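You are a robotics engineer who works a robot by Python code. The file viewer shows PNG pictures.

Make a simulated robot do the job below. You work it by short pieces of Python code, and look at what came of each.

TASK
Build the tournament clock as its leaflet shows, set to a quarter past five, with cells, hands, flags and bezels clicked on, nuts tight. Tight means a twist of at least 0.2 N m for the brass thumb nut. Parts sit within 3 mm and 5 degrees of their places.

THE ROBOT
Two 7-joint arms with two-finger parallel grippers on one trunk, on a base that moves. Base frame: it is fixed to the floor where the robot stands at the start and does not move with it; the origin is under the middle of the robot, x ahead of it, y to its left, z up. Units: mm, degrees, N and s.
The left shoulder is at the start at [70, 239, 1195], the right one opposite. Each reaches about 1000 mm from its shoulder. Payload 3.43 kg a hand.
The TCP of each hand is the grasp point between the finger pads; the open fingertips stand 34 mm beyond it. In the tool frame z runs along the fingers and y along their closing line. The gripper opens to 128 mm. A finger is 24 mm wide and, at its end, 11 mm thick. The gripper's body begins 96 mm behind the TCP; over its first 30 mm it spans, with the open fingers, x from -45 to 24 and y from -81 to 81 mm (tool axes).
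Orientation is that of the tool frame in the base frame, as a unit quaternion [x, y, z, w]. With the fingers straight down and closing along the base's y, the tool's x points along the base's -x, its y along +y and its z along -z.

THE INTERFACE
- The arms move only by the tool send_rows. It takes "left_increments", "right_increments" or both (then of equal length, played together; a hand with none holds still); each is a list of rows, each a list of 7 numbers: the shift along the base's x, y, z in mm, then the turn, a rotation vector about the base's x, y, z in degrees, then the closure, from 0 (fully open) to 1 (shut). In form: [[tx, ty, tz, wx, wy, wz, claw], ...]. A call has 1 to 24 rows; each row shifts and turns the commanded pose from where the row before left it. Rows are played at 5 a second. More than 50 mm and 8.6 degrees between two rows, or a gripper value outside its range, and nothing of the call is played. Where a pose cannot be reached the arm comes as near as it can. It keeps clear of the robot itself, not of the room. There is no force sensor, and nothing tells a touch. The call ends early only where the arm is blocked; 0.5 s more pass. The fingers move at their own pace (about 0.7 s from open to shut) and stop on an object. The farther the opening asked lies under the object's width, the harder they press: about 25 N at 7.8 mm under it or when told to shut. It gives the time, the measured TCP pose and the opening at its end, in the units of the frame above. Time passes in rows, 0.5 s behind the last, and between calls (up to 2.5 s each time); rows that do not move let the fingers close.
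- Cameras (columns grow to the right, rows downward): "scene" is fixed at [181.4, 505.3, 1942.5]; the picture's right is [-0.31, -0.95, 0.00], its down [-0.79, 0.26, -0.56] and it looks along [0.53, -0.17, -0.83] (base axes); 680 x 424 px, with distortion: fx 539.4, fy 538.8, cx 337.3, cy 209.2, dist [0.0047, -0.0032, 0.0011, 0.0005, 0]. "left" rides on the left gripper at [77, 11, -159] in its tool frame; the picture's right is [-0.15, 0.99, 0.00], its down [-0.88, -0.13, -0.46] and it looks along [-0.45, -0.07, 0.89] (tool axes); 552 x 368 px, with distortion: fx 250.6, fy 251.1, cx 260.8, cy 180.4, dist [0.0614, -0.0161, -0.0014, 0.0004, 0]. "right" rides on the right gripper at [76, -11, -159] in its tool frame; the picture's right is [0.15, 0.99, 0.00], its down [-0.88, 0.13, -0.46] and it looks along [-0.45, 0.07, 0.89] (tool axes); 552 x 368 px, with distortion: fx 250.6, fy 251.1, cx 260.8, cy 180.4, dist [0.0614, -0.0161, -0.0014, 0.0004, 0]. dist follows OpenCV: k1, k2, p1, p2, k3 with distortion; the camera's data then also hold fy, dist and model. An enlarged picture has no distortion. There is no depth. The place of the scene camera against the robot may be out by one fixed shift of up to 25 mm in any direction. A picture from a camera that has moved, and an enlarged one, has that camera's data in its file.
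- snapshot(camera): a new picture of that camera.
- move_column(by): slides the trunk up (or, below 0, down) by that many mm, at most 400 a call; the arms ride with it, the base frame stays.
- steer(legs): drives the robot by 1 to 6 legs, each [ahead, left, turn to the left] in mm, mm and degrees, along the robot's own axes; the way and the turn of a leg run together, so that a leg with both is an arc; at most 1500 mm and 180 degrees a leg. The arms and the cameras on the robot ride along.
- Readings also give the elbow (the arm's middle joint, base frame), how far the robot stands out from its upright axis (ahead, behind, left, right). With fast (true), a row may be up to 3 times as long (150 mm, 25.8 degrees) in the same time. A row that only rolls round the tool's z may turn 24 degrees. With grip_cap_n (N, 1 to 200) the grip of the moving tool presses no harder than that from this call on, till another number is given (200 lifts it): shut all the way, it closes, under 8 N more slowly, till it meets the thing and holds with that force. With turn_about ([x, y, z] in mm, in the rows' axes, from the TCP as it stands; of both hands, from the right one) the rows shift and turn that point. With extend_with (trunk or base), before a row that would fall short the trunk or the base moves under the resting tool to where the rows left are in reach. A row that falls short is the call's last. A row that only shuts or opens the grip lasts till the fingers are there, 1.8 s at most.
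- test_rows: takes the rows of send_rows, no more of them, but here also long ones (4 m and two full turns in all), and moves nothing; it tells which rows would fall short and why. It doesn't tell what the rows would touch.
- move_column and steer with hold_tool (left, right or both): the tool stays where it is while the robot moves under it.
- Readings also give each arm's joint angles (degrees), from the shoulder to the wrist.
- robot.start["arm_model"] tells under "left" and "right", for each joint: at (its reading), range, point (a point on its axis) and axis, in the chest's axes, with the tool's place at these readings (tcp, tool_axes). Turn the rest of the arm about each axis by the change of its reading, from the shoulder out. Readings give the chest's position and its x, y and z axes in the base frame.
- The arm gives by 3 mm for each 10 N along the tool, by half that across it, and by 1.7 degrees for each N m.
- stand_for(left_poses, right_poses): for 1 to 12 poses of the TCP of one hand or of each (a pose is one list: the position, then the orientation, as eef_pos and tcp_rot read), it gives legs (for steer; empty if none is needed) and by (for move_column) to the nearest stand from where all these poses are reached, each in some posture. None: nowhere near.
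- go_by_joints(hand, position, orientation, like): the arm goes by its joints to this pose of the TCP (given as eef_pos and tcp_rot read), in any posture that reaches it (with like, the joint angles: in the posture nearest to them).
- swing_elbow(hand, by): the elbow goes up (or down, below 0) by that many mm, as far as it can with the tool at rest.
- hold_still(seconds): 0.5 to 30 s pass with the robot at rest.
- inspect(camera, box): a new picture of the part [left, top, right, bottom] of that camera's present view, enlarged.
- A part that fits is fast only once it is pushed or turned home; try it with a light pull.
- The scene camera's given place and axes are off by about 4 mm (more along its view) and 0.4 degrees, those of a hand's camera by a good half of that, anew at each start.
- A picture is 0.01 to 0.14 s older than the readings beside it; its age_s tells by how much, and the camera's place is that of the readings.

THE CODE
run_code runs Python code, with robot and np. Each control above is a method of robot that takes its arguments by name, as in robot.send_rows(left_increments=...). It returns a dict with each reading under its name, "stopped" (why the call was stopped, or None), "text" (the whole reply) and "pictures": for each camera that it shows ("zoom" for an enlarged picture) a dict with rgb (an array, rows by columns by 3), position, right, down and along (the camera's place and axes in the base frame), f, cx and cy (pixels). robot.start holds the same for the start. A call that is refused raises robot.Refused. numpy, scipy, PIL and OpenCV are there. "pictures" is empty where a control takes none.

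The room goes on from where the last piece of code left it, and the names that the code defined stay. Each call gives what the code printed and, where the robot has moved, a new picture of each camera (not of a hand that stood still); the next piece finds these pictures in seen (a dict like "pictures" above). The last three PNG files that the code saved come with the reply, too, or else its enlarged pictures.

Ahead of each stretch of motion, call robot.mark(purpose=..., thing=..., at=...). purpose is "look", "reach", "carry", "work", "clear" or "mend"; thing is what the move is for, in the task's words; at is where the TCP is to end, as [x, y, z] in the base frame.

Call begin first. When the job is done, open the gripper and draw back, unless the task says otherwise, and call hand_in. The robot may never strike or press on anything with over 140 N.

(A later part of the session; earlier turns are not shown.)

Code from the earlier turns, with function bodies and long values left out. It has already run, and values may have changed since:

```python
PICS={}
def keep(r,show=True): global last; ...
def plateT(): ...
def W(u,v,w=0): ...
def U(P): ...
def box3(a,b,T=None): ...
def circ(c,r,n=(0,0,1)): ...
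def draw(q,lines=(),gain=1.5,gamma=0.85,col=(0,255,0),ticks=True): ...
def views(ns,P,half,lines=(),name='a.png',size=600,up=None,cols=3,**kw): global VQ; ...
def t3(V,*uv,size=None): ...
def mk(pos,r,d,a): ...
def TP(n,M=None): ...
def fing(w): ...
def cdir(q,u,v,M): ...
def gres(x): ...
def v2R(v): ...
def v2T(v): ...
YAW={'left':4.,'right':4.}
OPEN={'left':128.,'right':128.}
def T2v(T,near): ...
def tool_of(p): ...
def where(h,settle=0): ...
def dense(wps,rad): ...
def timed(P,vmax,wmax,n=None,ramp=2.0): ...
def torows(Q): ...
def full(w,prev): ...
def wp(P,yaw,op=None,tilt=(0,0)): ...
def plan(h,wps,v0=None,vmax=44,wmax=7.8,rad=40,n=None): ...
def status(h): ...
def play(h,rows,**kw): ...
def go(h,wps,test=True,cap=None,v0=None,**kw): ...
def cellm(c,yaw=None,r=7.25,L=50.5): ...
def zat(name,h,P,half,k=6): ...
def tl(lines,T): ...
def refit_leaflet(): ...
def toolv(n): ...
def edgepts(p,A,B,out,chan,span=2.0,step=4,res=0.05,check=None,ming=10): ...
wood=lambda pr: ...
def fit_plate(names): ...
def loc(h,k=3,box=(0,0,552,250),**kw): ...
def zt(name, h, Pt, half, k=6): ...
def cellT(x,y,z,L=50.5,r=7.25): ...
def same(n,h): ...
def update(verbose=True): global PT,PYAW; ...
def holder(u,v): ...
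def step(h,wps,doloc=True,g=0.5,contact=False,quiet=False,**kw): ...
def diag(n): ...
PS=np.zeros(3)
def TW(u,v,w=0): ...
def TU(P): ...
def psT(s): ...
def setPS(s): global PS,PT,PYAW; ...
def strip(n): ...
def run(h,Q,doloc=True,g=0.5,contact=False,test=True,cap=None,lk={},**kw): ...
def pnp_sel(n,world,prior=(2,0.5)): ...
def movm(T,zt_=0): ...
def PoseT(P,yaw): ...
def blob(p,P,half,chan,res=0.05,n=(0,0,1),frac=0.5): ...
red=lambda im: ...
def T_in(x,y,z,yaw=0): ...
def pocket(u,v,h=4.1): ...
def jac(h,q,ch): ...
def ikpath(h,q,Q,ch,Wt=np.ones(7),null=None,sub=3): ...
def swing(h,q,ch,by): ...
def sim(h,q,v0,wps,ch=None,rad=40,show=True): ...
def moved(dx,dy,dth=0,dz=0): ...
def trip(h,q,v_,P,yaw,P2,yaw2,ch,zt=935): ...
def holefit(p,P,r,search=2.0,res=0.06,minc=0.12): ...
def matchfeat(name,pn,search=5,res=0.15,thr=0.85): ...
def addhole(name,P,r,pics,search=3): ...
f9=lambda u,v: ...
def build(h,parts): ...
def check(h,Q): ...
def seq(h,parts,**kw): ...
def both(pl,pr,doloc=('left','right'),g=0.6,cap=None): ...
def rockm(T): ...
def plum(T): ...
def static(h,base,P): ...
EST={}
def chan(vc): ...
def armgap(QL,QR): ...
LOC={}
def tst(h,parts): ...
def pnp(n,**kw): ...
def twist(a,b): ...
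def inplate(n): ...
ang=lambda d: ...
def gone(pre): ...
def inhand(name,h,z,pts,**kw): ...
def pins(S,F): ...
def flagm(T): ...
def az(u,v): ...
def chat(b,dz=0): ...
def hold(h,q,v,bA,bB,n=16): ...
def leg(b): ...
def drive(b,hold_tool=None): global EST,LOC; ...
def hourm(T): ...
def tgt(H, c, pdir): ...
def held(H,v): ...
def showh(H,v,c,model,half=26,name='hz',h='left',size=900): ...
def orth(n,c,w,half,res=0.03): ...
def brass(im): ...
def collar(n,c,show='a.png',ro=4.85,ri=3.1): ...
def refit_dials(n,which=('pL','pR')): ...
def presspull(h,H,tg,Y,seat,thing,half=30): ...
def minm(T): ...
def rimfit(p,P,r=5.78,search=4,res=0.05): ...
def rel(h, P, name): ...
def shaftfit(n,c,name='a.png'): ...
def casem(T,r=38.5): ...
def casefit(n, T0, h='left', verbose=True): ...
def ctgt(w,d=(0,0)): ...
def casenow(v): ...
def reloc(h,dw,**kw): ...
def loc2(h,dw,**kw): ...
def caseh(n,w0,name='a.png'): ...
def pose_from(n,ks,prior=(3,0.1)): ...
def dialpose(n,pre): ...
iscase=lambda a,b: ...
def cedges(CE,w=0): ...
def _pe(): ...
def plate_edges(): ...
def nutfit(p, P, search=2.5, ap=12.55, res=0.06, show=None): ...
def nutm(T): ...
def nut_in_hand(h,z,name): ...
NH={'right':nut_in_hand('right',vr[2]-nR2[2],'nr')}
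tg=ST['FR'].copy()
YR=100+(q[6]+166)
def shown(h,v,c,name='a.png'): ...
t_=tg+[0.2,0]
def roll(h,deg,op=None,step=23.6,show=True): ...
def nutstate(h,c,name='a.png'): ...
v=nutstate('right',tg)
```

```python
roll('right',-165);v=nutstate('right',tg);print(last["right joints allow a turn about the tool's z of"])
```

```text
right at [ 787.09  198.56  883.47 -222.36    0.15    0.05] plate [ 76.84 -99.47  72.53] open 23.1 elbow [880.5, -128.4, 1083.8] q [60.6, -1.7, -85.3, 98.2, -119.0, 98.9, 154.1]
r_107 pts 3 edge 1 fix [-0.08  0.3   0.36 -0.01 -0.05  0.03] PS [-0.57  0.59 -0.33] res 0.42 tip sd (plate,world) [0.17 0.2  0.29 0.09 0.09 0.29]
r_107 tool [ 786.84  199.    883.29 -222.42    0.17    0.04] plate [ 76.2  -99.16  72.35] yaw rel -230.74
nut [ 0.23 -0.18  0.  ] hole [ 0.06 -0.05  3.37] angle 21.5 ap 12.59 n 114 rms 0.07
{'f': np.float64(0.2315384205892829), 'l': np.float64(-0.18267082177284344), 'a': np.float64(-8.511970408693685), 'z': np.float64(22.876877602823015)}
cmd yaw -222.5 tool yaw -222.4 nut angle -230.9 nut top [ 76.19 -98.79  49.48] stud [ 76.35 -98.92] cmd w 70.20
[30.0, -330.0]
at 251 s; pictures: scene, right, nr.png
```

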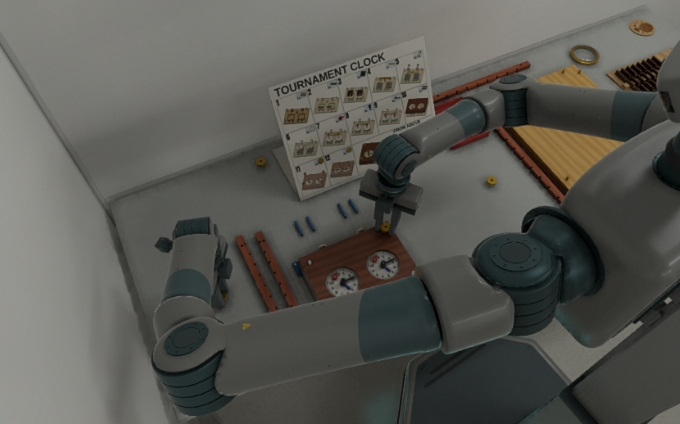

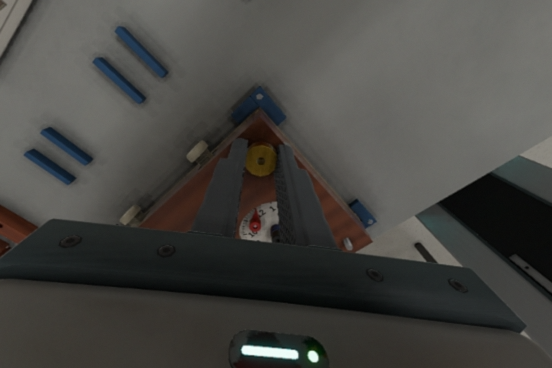

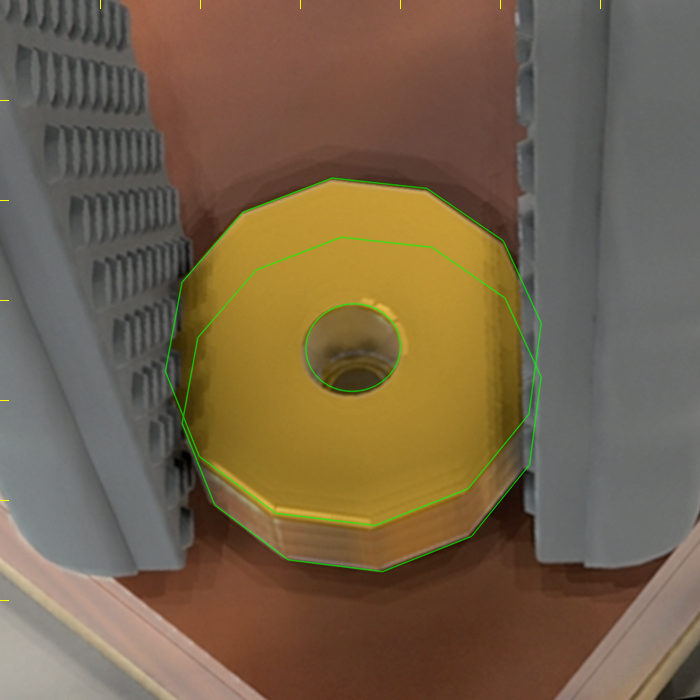

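```python
def rows_(h,rows,cap=None):
    r=keep(robot.send_rows(**{h+'_increments':rows},**({} if cap is None else {'grip_cap_n':cap})),False)
    if r['stopped']: print(r['text'])
    R=np.array(rows);EST[h][:3]+=R[:,:3].sum(0);EST[h][3]+=R[:,5].sum();YAW[h]+=R[:,5].sum();OPEN[h]=(1-R[-1,6])*128;LOC[h]=None
    return status(h)
def rr(deg,op,step=23.7): n=int(np.ceil(abs(deg)/step-1e-6));return [[0,0,0,0,0,deg/n,1-op/128]]*n
def back(h,deg=330): return rows_(h,[[0,0,0,0,0,0,1-33/128]]+rr(deg,33))
def look_nut(h,c,ztop):
    v=loc(h);z=U(v[:3])[2]-ztop;NH[h]=H=nut_in_hand(h,z,'n'+h[0]);T=held(H,v);print('nut angle %.1f'%(v[3]+H['a']),'top',U(T[:3,3]),'stud',c,'tool yaw %.1f'%v[3]);return v
back('right',338);v=look_nut('right',tg,49.48)
```

```text
right at [785.91 196.08 880.8  115.19   0.2   -0.31] plate [  74.85 -101.9    69.86] open 33.2 elbow [901.3, -54.9, 1311.6] q [95.4, -11.0, -123.9, 98.6, -90.3, 54.8, -171.5]
r_108 pts 4 edge 11 fix [-0.48  1.17  0.13 -0.01 -0.03  0.02] PS [-0.56  0.59 -0.35] res 0.52 tip sd (plate,world) [0.16 0.34 0.1  0.09 0.07 0.1 ]
r_108 tool [785.75 197.35 881.23 115.16   0.22  -0.32] plate [  74.92 -100.6    70.29] yaw rel 106.87
nut [ 1.26 -1.69  0.  ] hole [ 1.34 -1.7   3.37] angle 14.8 ap 12.89 n 114 rms 0.02
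{'f': np.float64(1.2615560792649139), 'l': np.float64(-1.6937845481701643), 'a': np.float64(14.838233655644473), 'z': np.float64(20.809181825276262)}
nut angle 130.0 top [ 76.3  -98.84  49.49] stud [ 76.35 -98.92] tool yaw 115.2
at 257 s; pictures: scene, right, nr.png
```

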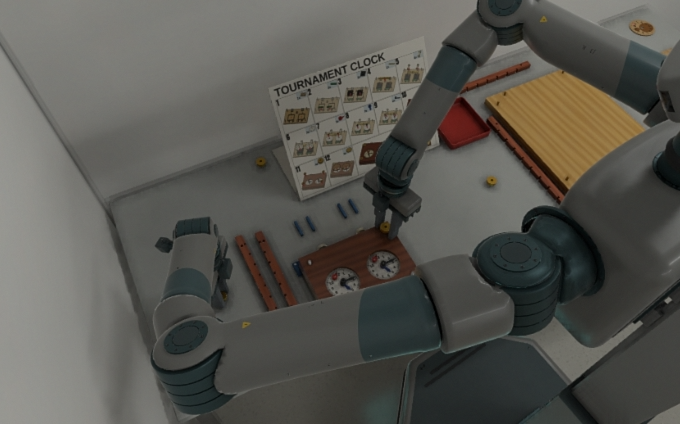

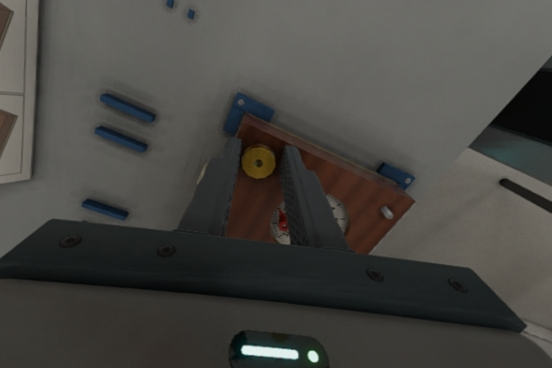

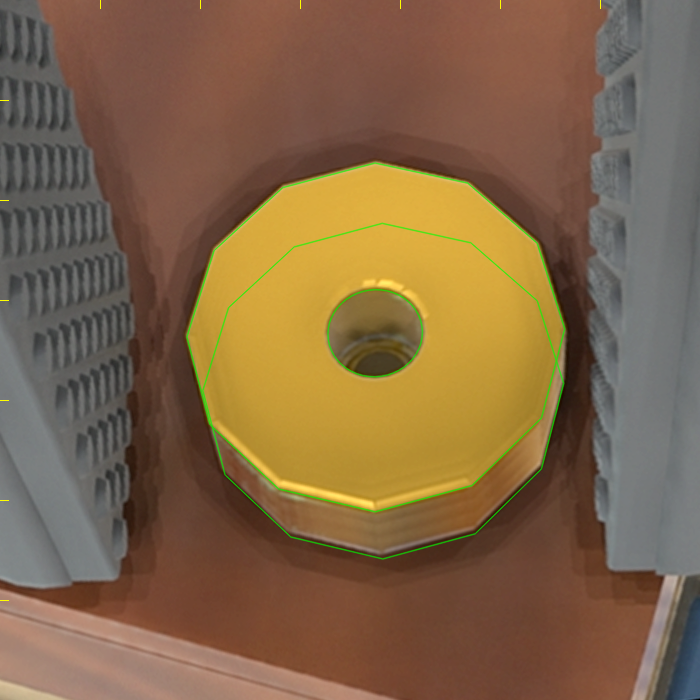

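```python
def stroke(h,v,c,deg,press=1.2,g=0.85,a=None):
    H=NH[h];a=H['a'] if a is None else a
    if a>8: a-=30
    T=held(H,v);d=(T[:3,3]-v[:3])*g;d[2]=0;o=1-33/128;rows=[]
    if np.linalg.norm(d)>0.45 or abs(a)>2.5:
        k=1 if abs(a)<8.4 else 2
        rows+=[[d[0],d[1],0,0,0,float(np.clip(a,-8.4,8.4)),o]]+([[0,0,0,0,0,a-float(np.clip(a,-8.4,8.4)),o]] if k==2 else [])+[[0,0,0,0,0,0,o]]
    rows+=[[0,0,0,0,0,0,1],[0,0,-press,0,0,0,1]]+rr(-deg,0)
    return rows_(h,[[float(x) for x in r] for r in rows],cap=25)
stroke('right',v,tg,332);v=nutstate('right',tg);print(last["right joints allow a turn about the tool's z of"])
```

```text
right at [ 787.22  200.38  880.66 -231.45    0.2     0.18] plate [ 76.81 -97.8   69.72] open 23.3 elbow [919.2, -87.7, 1246.1] q [85.3, -5.9, -112.9, 97.5, -98.3, 68.5, 172.9]
r_109 pts 2 edge 5 fix [-0.05 -0.28  0.38  0.01 -0.04  0.04] PS [-0.08  0.59 -0.17] res 0.54 tip sd (plate,world) [0.21 0.45 0.29 0.09 0.09 0.29]
r_109 tool [ 787.42  200.45  880.17 -231.5     0.21    0.15] plate [ 76.23 -98.01  69.23] yaw rel -239.98
nut [-0.64 -0.12  0.  ] hole [-0.65 -0.    3.38] angle 5.7 ap 12.76 n 114 rms 0.10
{'f': np.float64(-0.6417213684735382), 'l': np.float64(-0.11568205721141918), 'a': np.float64(5.744186616972712), 'z': np.float64(20.809181825276262)}
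cmd yaw -231.6 tool yaw -231.5 nut angle -225.8 nut top [ 76.61 -98.43  48.42] stud [ 76.35 -98.92] cmd w 69.00
[0.0, -340.0]
at 263 s; pictures: scene, right, nr.png
```

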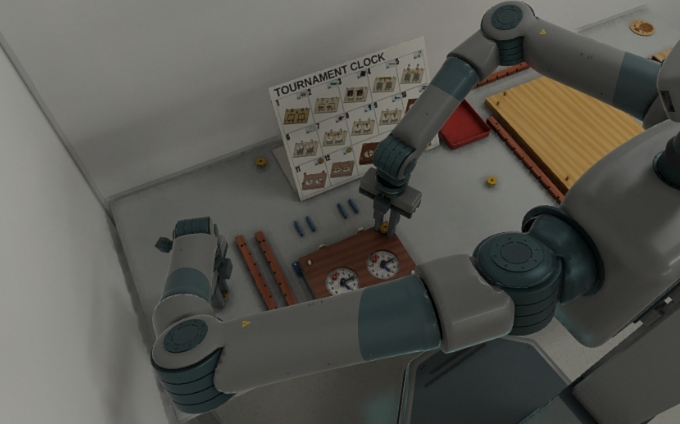

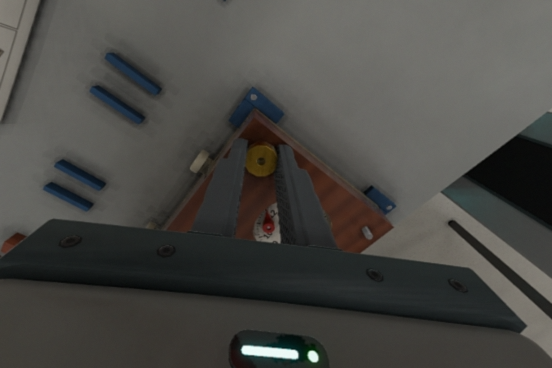

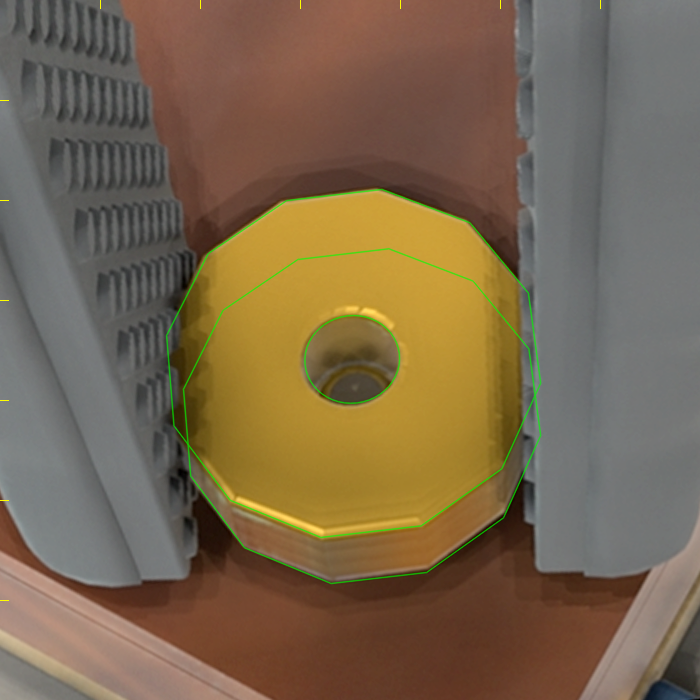

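```python
back('right',331.5);v=look_nut('right',tg,48.45)
```

```text
right at [787.47 200.89 880.62  99.59   0.02   0.23] plate [ 76.34 -97.59  69.67] open 33.3 elbow [909.7, -64.2, 1286.2] q [91.6, -9.2, -120.3, 97.2, -92.4, 59.5, -157.6]
r_110 pts 10 edge 20 fix [-0.18 -0.21  0.31  0.07 -0.04 -0.08] PS [-0.09  0.58 -0.12] res 0.39 tip sd (plate,world) [0.09 0.17 0.08 0.08 0.07 0.08]
r_110 tool [787.84 200.77 880.16  99.64  -0.02   0.13] plate [ 76.62 -97.82  69.22] yaw rel 91.11
nut [-0.77  0.05  0.  ] hole [-0.73  0.06  3.37] angle 5.4 ap 12.88 n 114 rms 0.02
{'f': np.float64(-0.7674591218817384), 'l': np.float64(0.054494958864599666), 'a': np.float64(5.363033621727766), 'z': np.float64(20.766144680217764)}
nut angle 105.0 top [ 76.53 -98.59  48.45] stud [ 76.35 -98.92] tool yaw 99.6
at 267 s; pictures: scene, right, nr.png
```

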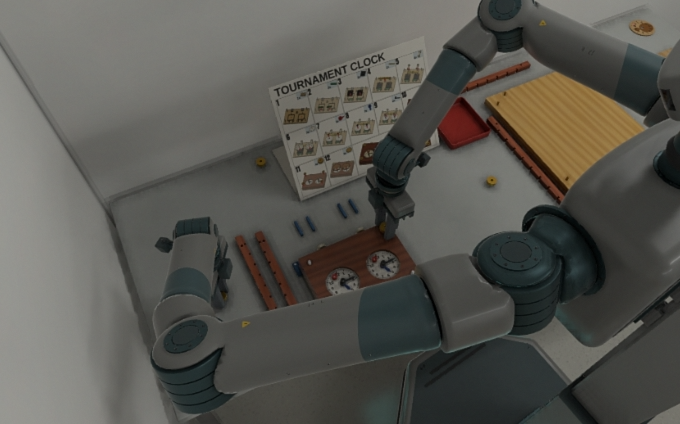

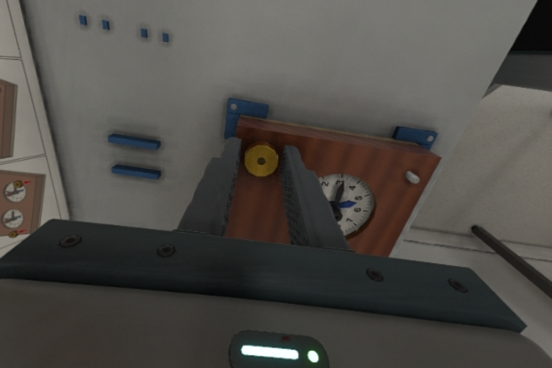

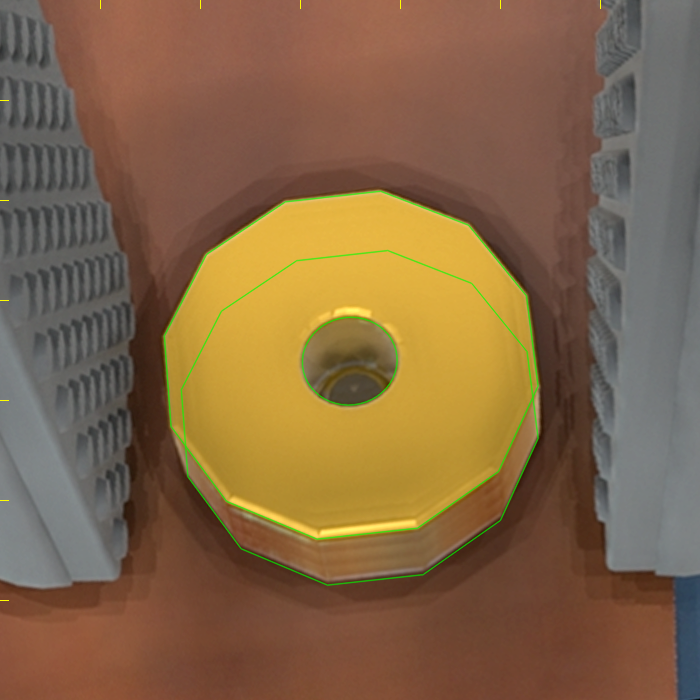

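```python
stroke('right',v,tg,330,press=1.0);v=nutstate('right',tg);print(last["right joints allow a turn about the tool's z of"])
```

```text
right at [ 786.44  198.12  878.53 -224.66    0.31    0.35] plate [  74.84 -100.23   67.58] open 24.6 elbow [917.0, -89.4, 1238.8] q [84.8, -5.5, -112.5, 97.7, -98.7, 68.7, 166.1]
r_111 pts 3 edge 2 fix [-2.11  0.52 -0.33 -0.05 -0.02  0.02] PS [-0.04  0.58 -0.1 ] res 0.85 tip sd (plate,world) [0.23 0.35 0.19 0.11 0.08 0.19]
r_111 tool [ 787.36  200.12  879.13 -224.68    0.34    0.38] plate [ 75.95 -98.42  68.19] yaw rel -233.23
nut [-0.53 -0.11  0.  ] hole [-0.66 -0.03  3.37] angle 0.3 ap 12.69 n 114 rms 0.04
{'f': np.float64(-0.530093244977341), 'l': np.float64(-0.111717997406174), 'a': np.float64(0.2943570538603648), 'z': np.float64(20.766144680217764)}
cmd yaw -224.8 tool yaw -224.7 nut angle -224.4 nut top [ 76.24 -98.63  47.42] stud [ 76.35 -98.92] cmd w 68.00
[10.0, -330.0]
at 272 s; pictures: scene, right, nr.png
```

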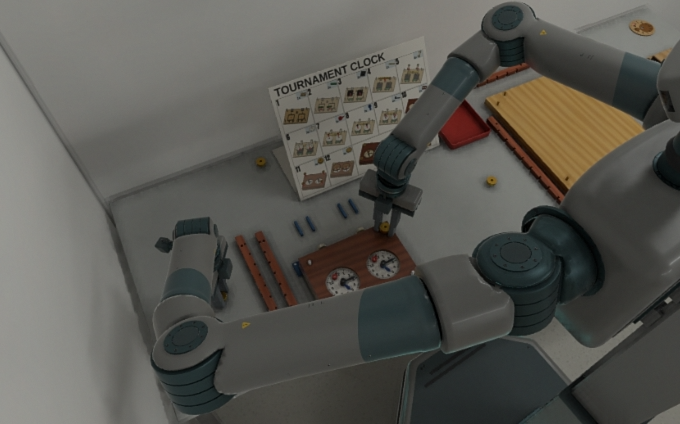

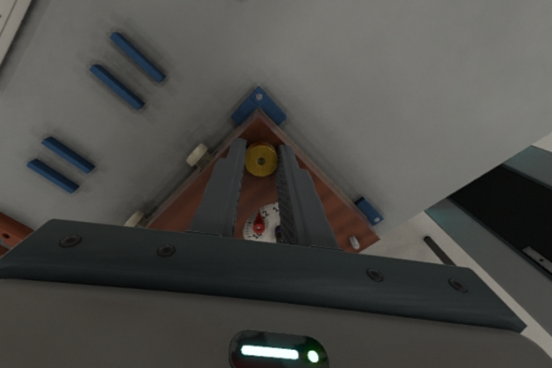

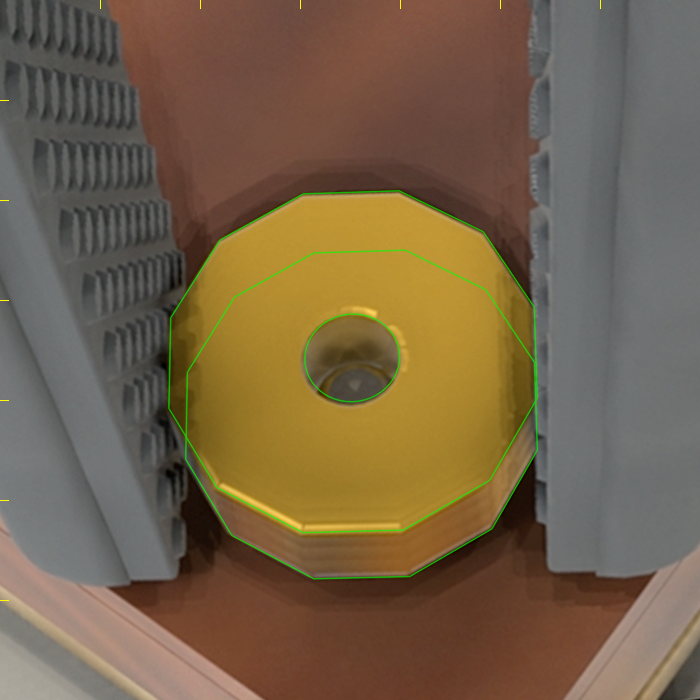

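```python
back('right',270.3);v=look_nut('right',tg,47.42)
```

```text
right at [786.01 197.93 877.9   45.69   0.16   0.1 ] plate [  74.29 -100.39   66.96] open 32.9 elbow [910.6, -66.3, 1286.3] q [91.1, -8.9, -120.1, 97.5, -93.2, 59.7, -103.2]
r_112 pts 18 edge 51 fix [ 0.38  1.57 -0.41 -0.1  -0.1  -0.04] PS [-0.13  0.01 -0.01] res 0.43 tip sd (plate,world) [0.04 0.06 0.08 0.1  0.1  0.08]
r_112 tool [786.83 199.17 879.12  45.68   0.18  -0.05] plate [ 75.23 -98.82  68.18] yaw rel 37.04
nut [ 1.11 -0.75  0.  ] hole [ 1.11 -0.73  3.37] angle 29.4 ap 12.88 n 114 rms 0.02
{'f': np.float64(1.1055526698566986), 'l': np.float64(-0.7499453227678805), 'a': np.float64(-0.6076487820604513), 'z': np.float64(20.75910751256953)}
nut angle 45.1 top [ 76.59 -98.69  47.42] stud [ 76.35 -98.92] tool yaw 45.7
at 275 s; pictures: scene, right, nr.png
```

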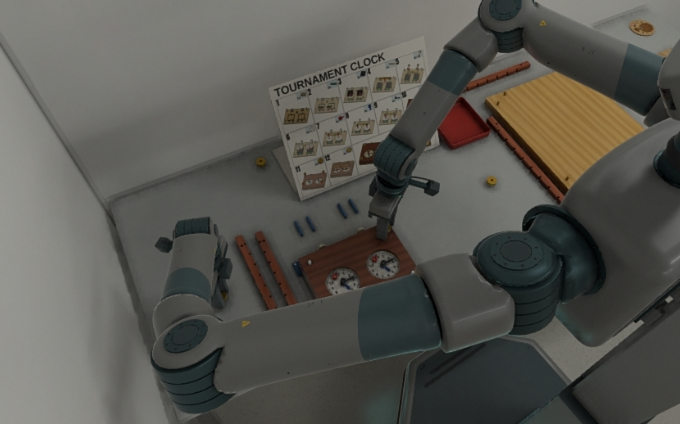

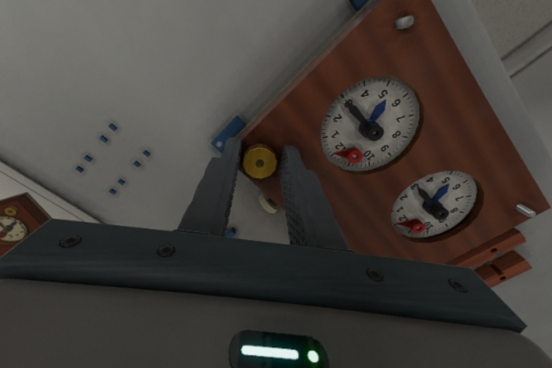

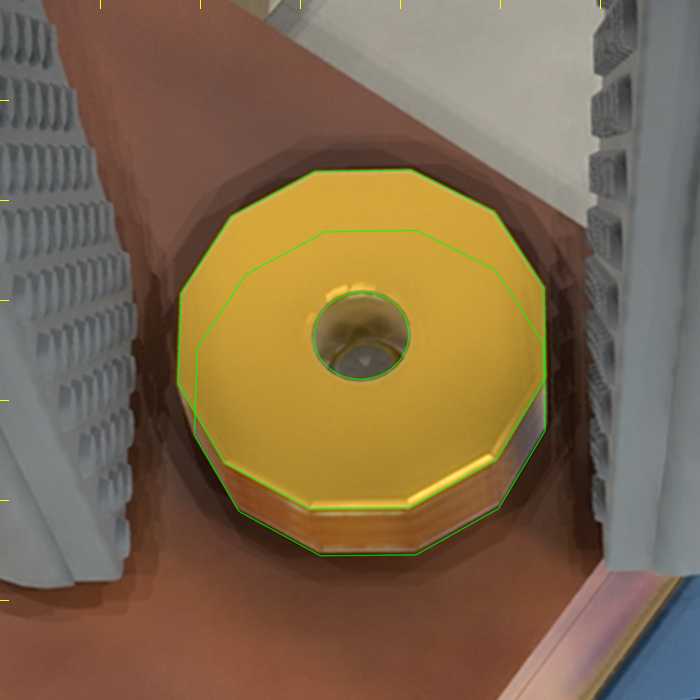

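```python
stroke('right',v,tg,100,press=0.6);v=nutstate('right',tg)
```

```text
right at [787.68 199.66 877.61 -55.05  -0.25  -0.18] plate [ 76.14 -98.46  66.67] open 24.6 elbow [911.1, -72.2, 1278.0] q [90.3, -8.2, -118.4, 97.6, -94.0, 61.8, -2.8]
r_113 pts 8 edge 52 fix [-0.08  1.04 -1.08  0.01  0.02 -0.09] PS [-0.27  0.25 -0.06] res 0.47 tip sd (plate,world) [0.05 0.07 0.11 0.33 0.22 0.11]
r_113 tool [787.93 199.36 879.03 -54.96  -0.26  -0.15] plate [ 76.57 -98.97  68.09] yaw rel -63.55
nut [-0.09  0.03  0.  ] hole [-0.19  0.05  3.5 ] angle 29.4 ap 12.54 n 114 rms 0.05
{'f': np.float64(-0.09144834098463632), 'l': np.float64(0.027973662150539754), 'a': np.float64(-0.5665496574764504), 'z': np.float64(20.75910751256953)}
cmd yaw -55.1 tool yaw -55.0 nut angle -55.5 nut top [ 76.6  -98.98  47.33] stud [ 76.35 -98.92] cmd w 67.40
at 278 s; pictures: scene, right, nr.png
```

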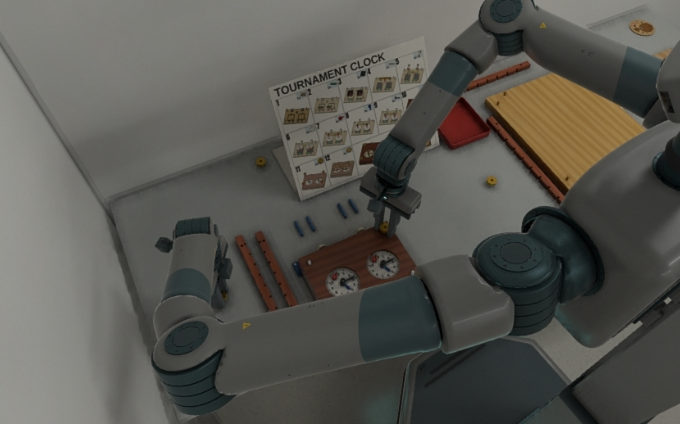

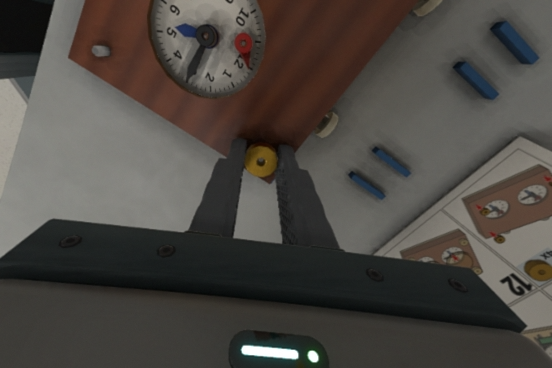

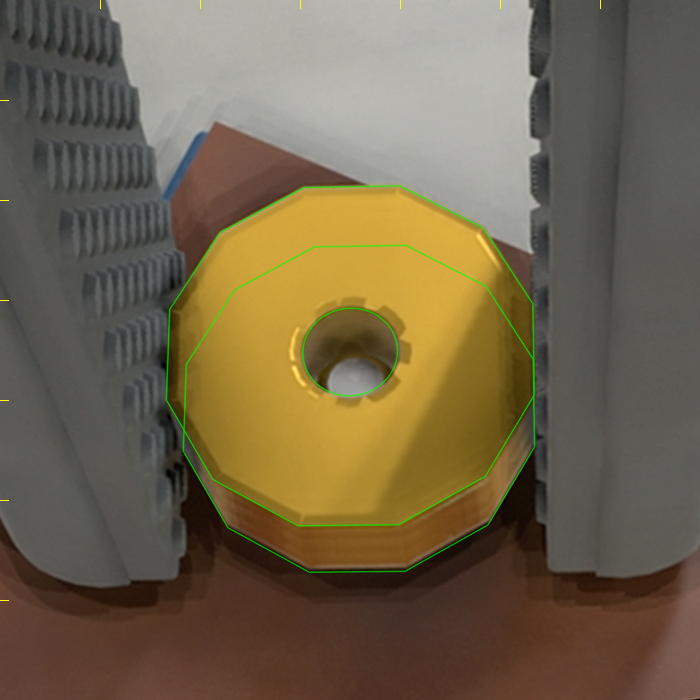

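```python
def more(h,deg,c):
    rows_(h,rr(-deg,0));v=nutstate(h,c);print('lag %.2f'%(v[3]-EST[h][3]),'PS',PS);return v
v=more('right',45,tg)
```

```text
right at [787.64 198.67 879.6  -99.64  -0.44   0.08] plate [ 76.18 -99.61  68.66] open 24.6 elbow [915.4, -74.0, 1272.2] q [89.7, -7.8, -117.6, 97.6, -94.4, 62.8, 41.6]
r_114 pts 23 edge 60 fix [ 0.37 -0.75  0.38  0.07 -0.01 -0.06] PS [-0.12  0.29 -0.07] res 0.26 tip sd (plate,world) [0.05 0.07 0.07 0.18 0.16 0.07]
r_114 tool [788.   199.33 878.82 -99.59  -0.37   0.11] plate [ 76.49 -99.04  67.88] yaw rel -108.17
nut [-0.3 -0.1  0. ] hole [-0.47 -0.09  3.53] angle 29.6 ap 12.65 n 114 rms 0.02
{'f': np.float64(-0.29561426287336534), 'l': np.float64(-0.09697668521807205), 'a': np.float64(-0.38671217324240104), 'z': np.float64(20.75910751256953)}
cmd yaw -100.1 tool yaw -99.6 nut angle -100.0 nut top [ 76.43 -98.86  47.12] stud [ 76.35 -98.92] cmd w 67.40
lag 0.50 PS [-0.12  0.29 -0.07]
at 279 s; pictures: scene, right, nr.png
```

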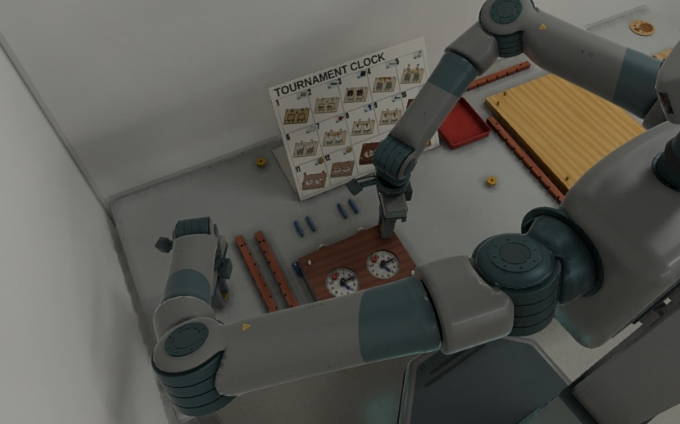

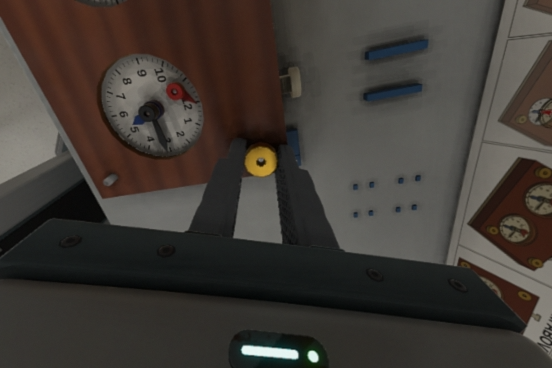

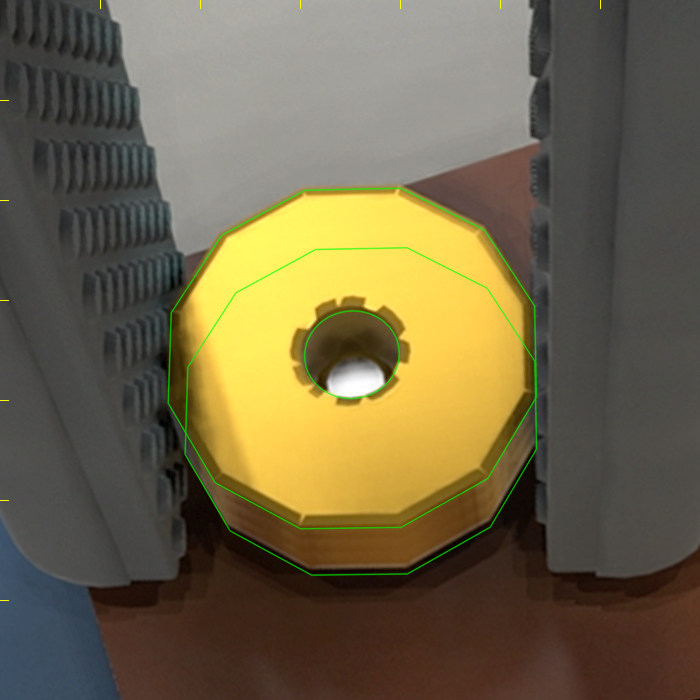

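```python
v=more('right',40,tg)
```

```text
right at [ 787.45  199.53  878.5  -139.98   -0.42    0.53] plate [ 75.98 -98.77  67.56] open 24.6 elbow [916.0, -79.2, 1262.2] q [88.1, -7.1, -115.9, 97.4, -95.5, 64.8, 81.5]
r_115 pts 14 edge 28 fix [ 0.66  0.63 -0.38  0.22 -0.01 -0.03] PS [-0.14  0.33 -0.11] res 0.52 tip sd (plate,world) [0.13 0.09 0.19 0.08 0.13 0.19]
r_115 tool [ 788.05  199.27  878.84 -139.96   -0.24    0.4 ] plate [ 76.63 -99.09  67.9 ] yaw rel -148.50
nut [-0.16 -0.08  0.  ] hole [ 0.04 -0.17  3.44] angle 29.5 ap 12.64 n 114 rms 0.03
{'f': np.float64(-0.1639939246628645), 'l': np.float64(-0.08378252069397638), 'a': np.float64(-0.5241160963835085), 'z': np.float64(20.75910751256953)}
cmd yaw -140.1 tool yaw -140.0 nut angle -140.5 nut top [ 76.57 -99.    47.14] stud [ 76.35 -98.92] cmd w 67.40
lag 0.13 PS [-0.14  0.33 -0.11]
at 280 s; pictures: scene, right, nr.png
```

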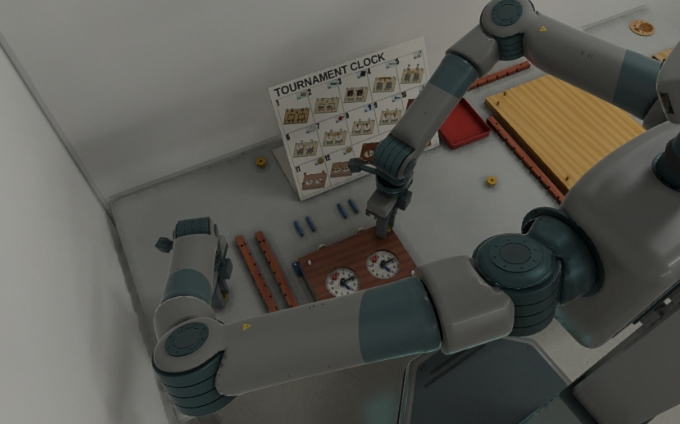

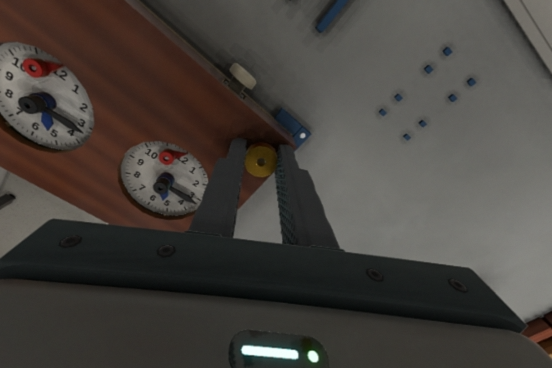

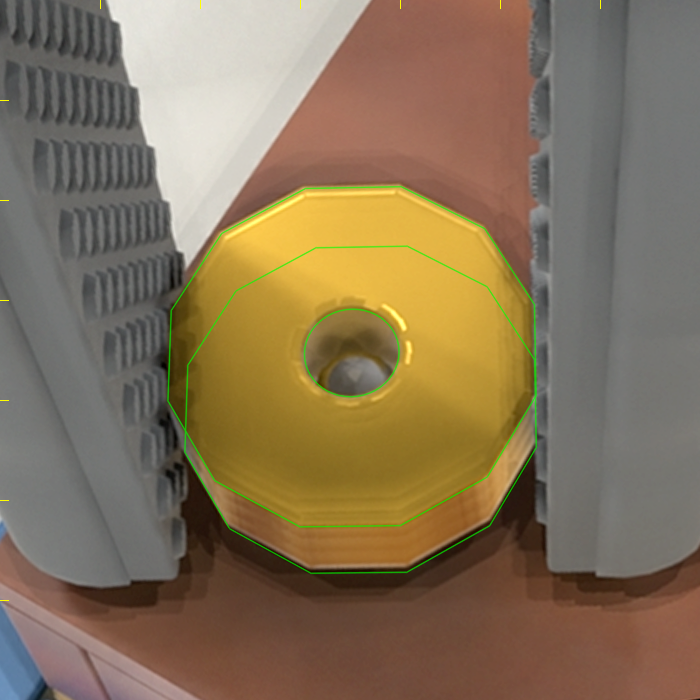

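```python
v=more('right',44,tg)
```

```text
right at [ 787.53  200.04  878.98 -183.87   -0.1     0.35] plate [ 76.23 -98.25  68.03] open 24.6 elbow [916.5, -82.7, 1254.9] q [87.2, -6.5, -114.8, 97.7, -96.7, 66.1, 125.7]
r_116 pts 3 edge 2 fix [ 0.34 -0.16 -0.07  0.03 -0.   -0.1 ] PS [-0.45  0.56 -0.09] res 0.48 tip sd (plate,world) [0.35 0.11 0.26 0.09 0.1  0.26]
r_116 tool [ 787.83  199.74  878.92 -183.78   -0.05    0.32] plate [ 76.75 -98.85  67.98] yaw rel -192.35
nut [-0.1  -0.13  0.  ] hole [-0.03 -0.03  3.36] angle 0.7 ap 12.69 n 114 rms 0.05
{'f': np.float64(-0.0972925155371366), 'l': np.float64(-0.13035484706362904), 'a': np.float64(0.6808311447927764), 'z': np.float64(20.75910751256953)}
cmd yaw -184.1 tool yaw -183.8 nut angle -183.1 nut top [ 76.76 -98.74  47.22] stud [ 76.35 -98.92] cmd w 67.40
lag 0.31 PS [-0.45  0.56 -0.09]
at 281 s; pictures: scene, right, nr.png
```

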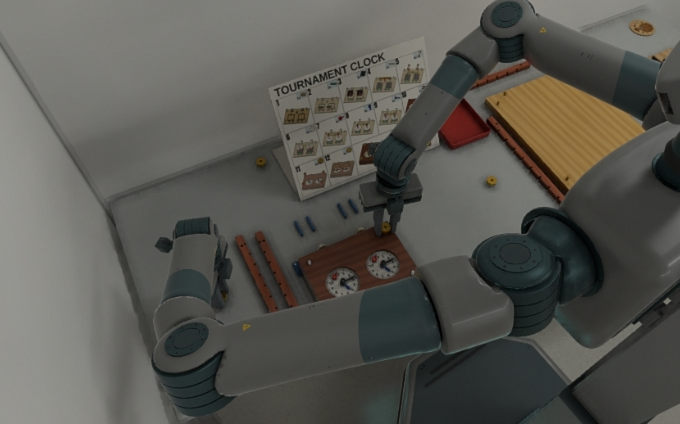

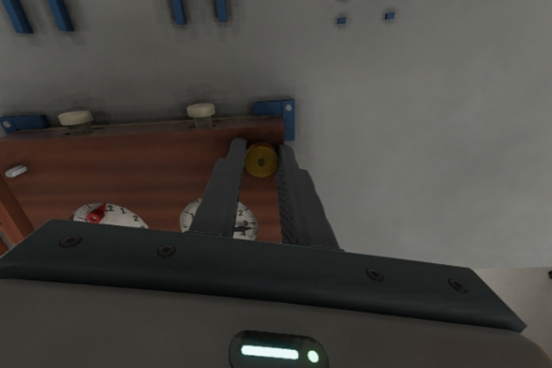

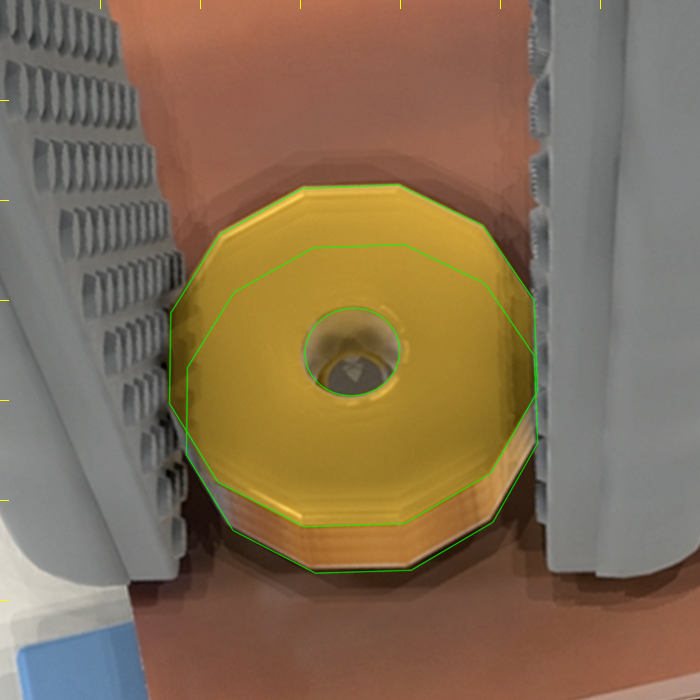

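```python
PICS['nr_prev']=PICS['nr'];v=more('right',43,tg)
```

```text
right at [ 787.54  200.1   878.17 -226.79    0.24    0.25] plate [ 76.53 -98.45  67.23] open 24.6 elbow [918.2, -87.0, 1244.9] q [85.0, -5.9, -113.3, 97.3, -98.6, 68.1, 168.1]
r_117 pts 3 edge 3 fix [-0.16 -0.18 -0.09 -0.02  0.03 -0.09] PS [-0.23  0.56  0.01] res 0.77 tip sd (plate,world) [0.22 0.37 0.17 0.1  0.08 0.17]
r_117 tool [ 787.71  200.06  878.19 -226.7     0.26    0.26] plate [ 76.29 -98.66  67.25] yaw rel -235.36
nut [ 0.17 -0.1   0.  ] hole [-0.01 -0.01  3.38] angle 0.2 ap 12.66 n 114 rms 0.04
{'f': np.float64(0.17108000149093505), 'l': np.float64(-0.10278259789938875), 'a': np.float64(0.17101129587851638), 'z': np.float64(20.75910751256953)}
cmd yaw -227.1 tool yaw -226.7 nut angle -226.5 nut top [ 76.2  -98.35  46.49] stud [ 76.35 -98.92] cmd w 67.40
lag 0.39 PS [-0.23  0.56  0.01]
at 282 s; pictures: scene, right, nr.png
```

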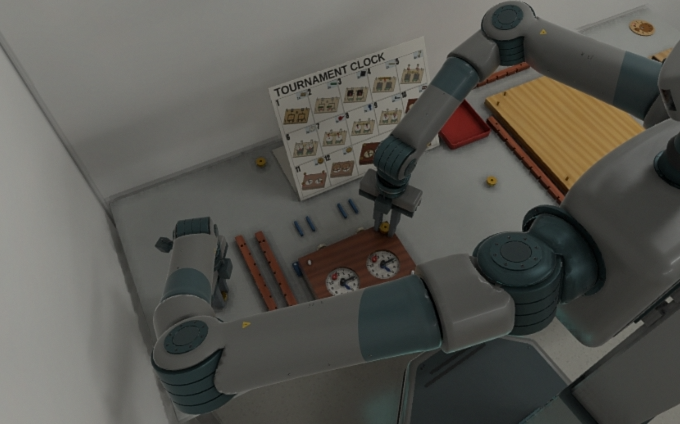

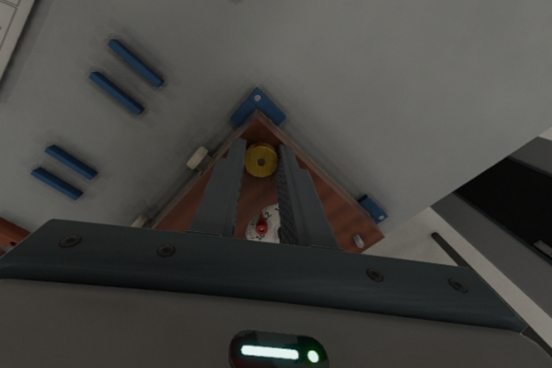

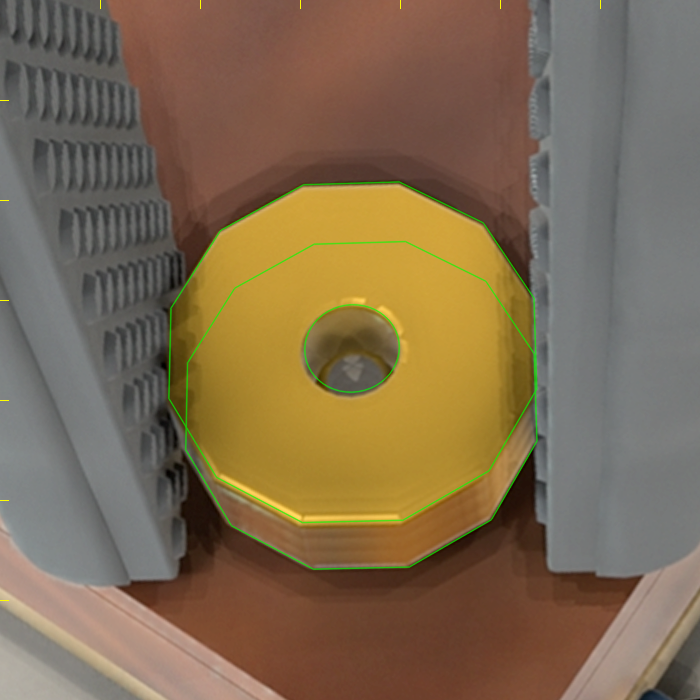

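```python
back('right',180);v=look_nut('right',tg,46.6)
```

```text
right at [787.84 199.63 877.16 -46.93  -0.25  -0.14] plate [ 76.34 -99.1   66.22] open 32.9 elbow [912.4, -73.1, 1280.2] q [90.4, -8.4, -118.8, 97.4, -93.9, 61.4, -10.8]
r_118 pts 9 edge 51 fix [ 0.38  0.65 -1.19 -0.04  0.03  0.16] PS [-0.18  0.29 -0.06] res 0.40 tip sd (plate,world) [0.05 0.07 0.11 0.33 0.24 0.11]
r_118 tool [788.24 199.92 878.56 -47.06  -0.2   -0.23] plate [ 76.87 -98.5   67.62] yaw rel -55.65
nut [ 0.06 -0.43  0.  ] hole [ 0.23 -0.5   3.4 ] angle 29.8 ap 12.78 n 114 rms 0.04
{'f': np.float64(0.06475215962971756), 'l': np.float64(-0.42693827121069156), 'a': np.float64(-0.24505362908796968), 'z': np.float64(21.02074156477807)}
nut angle -47.3 top [ 76.63 -98.88  46.6 ] stud [ 76.35 -98.92] tool yaw -47.1
at 284 s; pictures: scene, right, nr.png
```

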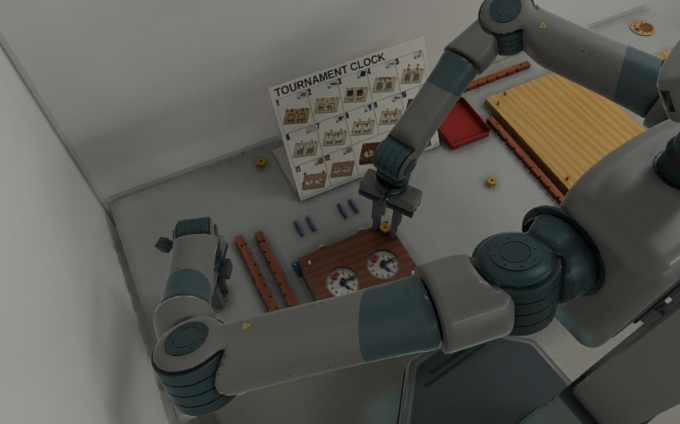

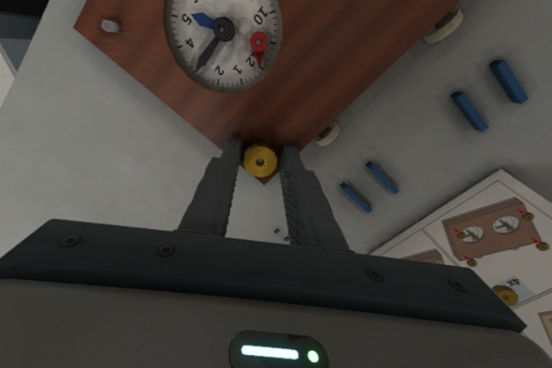

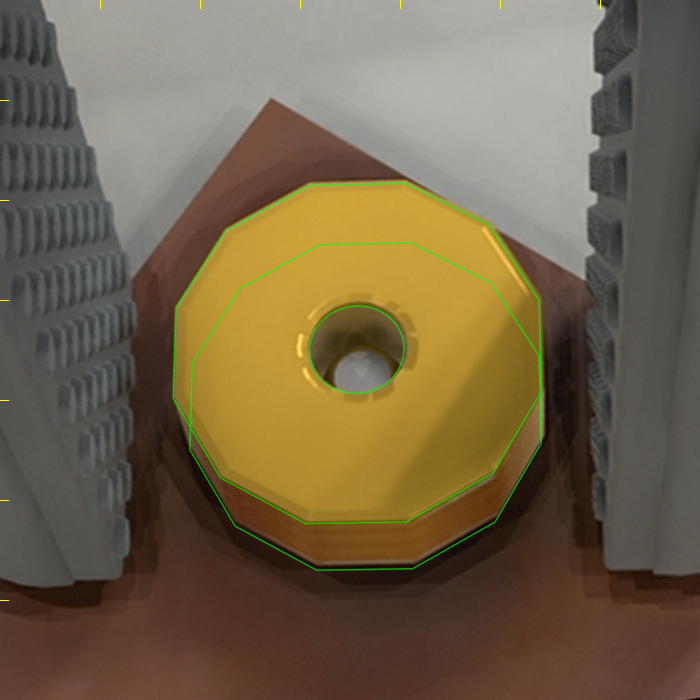

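```python
stroke('right',v,tg,50,press=0.4);v=nutstate('right',tg);print('lag %.2f'%(v[3]-EST['right'][3]),PS)
```

```text
right at [788.87 200.29 878.43 -97.01  -0.4    0.08] plate [ 77.55 -98.23  67.49] open 24.9 elbow [915.7, -75.2, 1272.7] q [89.7, -7.9, -117.7, 97.4, -94.3, 62.6, 39.0]
r_119 pts 21 edge 60 fix [-0.63  0.66  0.3   0.02 -0.06  0.02] PS [-0.09  0.28 -0.07] res 0.23 tip sd (plate,world) [0.05 0.07 0.08 0.19 0.16 0.08]
r_119 tool [788.07 199.59 878.44 -97.05  -0.38   0.13] plate [ 76.58 -98.78  67.5 ] yaw rel -105.63
nut [-0.   -0.09  0.  ] hole [-0.03 -0.09  3.64] angle 29.8 ap 12.68 n 114 rms 0.02
{'f': np.float64(-0.0027562357954511174), 'l': np.float64(-0.09310629556657446), 'a': np.float64(-0.22476214582275134), 'z': np.float64(21.02074156477807)}
cmd yaw -97.1 tool yaw -97.1 nut angle -97.3 nut top [ 76.42 -98.88  46.48] stud [ 76.35 -98.92] cmd w 67.00
lag 0.04 [-0.09  0.28 -0.07]
at 286 s; pictures: scene, right, nr.png
```

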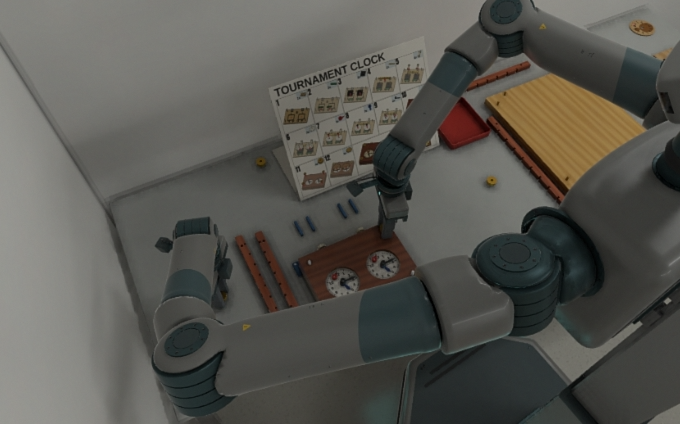

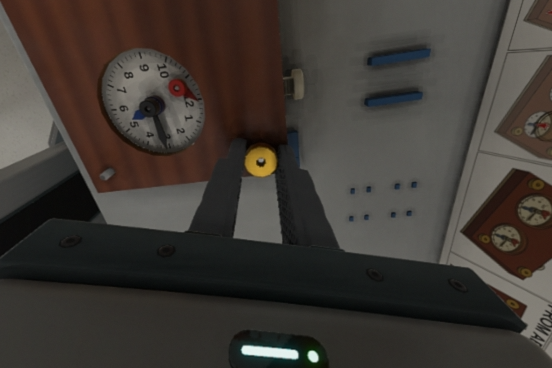

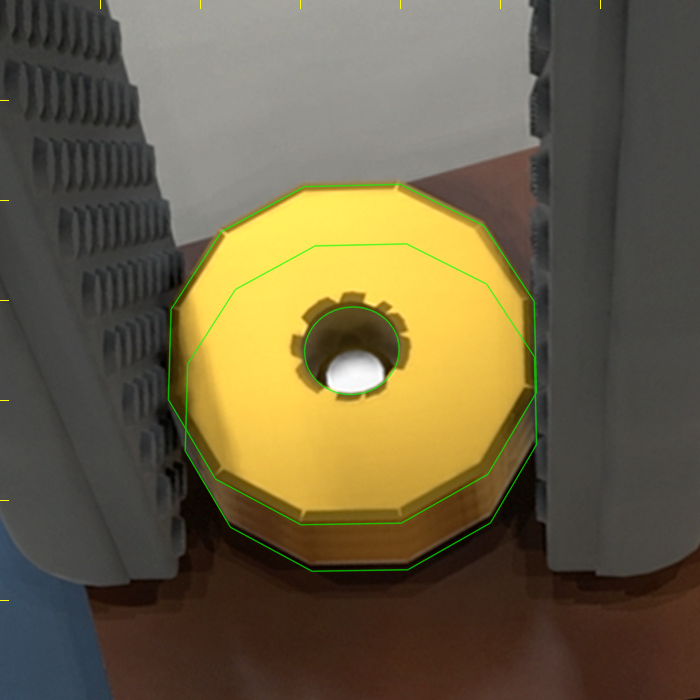

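```python
v=more('right',65,tg)
```

```text
right at [ 787.06  199.94  877.37 -161.88   -0.07    0.43] plate [ 75.63 -98.28  66.43] open 24.9 elbow [919.4, -79.8, 1258.4] q [87.2, -6.9, -115.8, 97.2, -96.5, 65.0, 103.5]
r_120 pts 10 edge 20 fix [ 1.02 -0.06 -1.07  0.06 -0.02 -0.01] PS [-0.17  0.32 -0.07] res 0.41 tip sd (plate,world) [0.15 0.08 0.19 0.08 0.11 0.19]
r_120 tool [ 788.12  199.38  878.2  -161.88   -0.03    0.39] plate [ 76.68 -99.04  67.26] yaw rel -170.45
nut [ 0.11 -0.09  0.  ] hole [ 0.28 -0.03  3.36] angle 29.9 ap 12.68 n 114 rms 0.04
{'f': np.float64(0.1123988316659561), 'l': np.float64(-0.0881243269227587), 'a': np.float64(-0.12021264437772317), 'z': np.float64(21.02074156477807)}
cmd yaw -162.1 tool yaw -161.9 nut angle -162.0 nut top [ 76.41 -98.96  46.24] stud [ 76.35 -98.92] cmd w 67.00
lag 0.22 PS [-0.17  0.32 -0.07]
at 288 s; pictures: scene, right, nr.png
```

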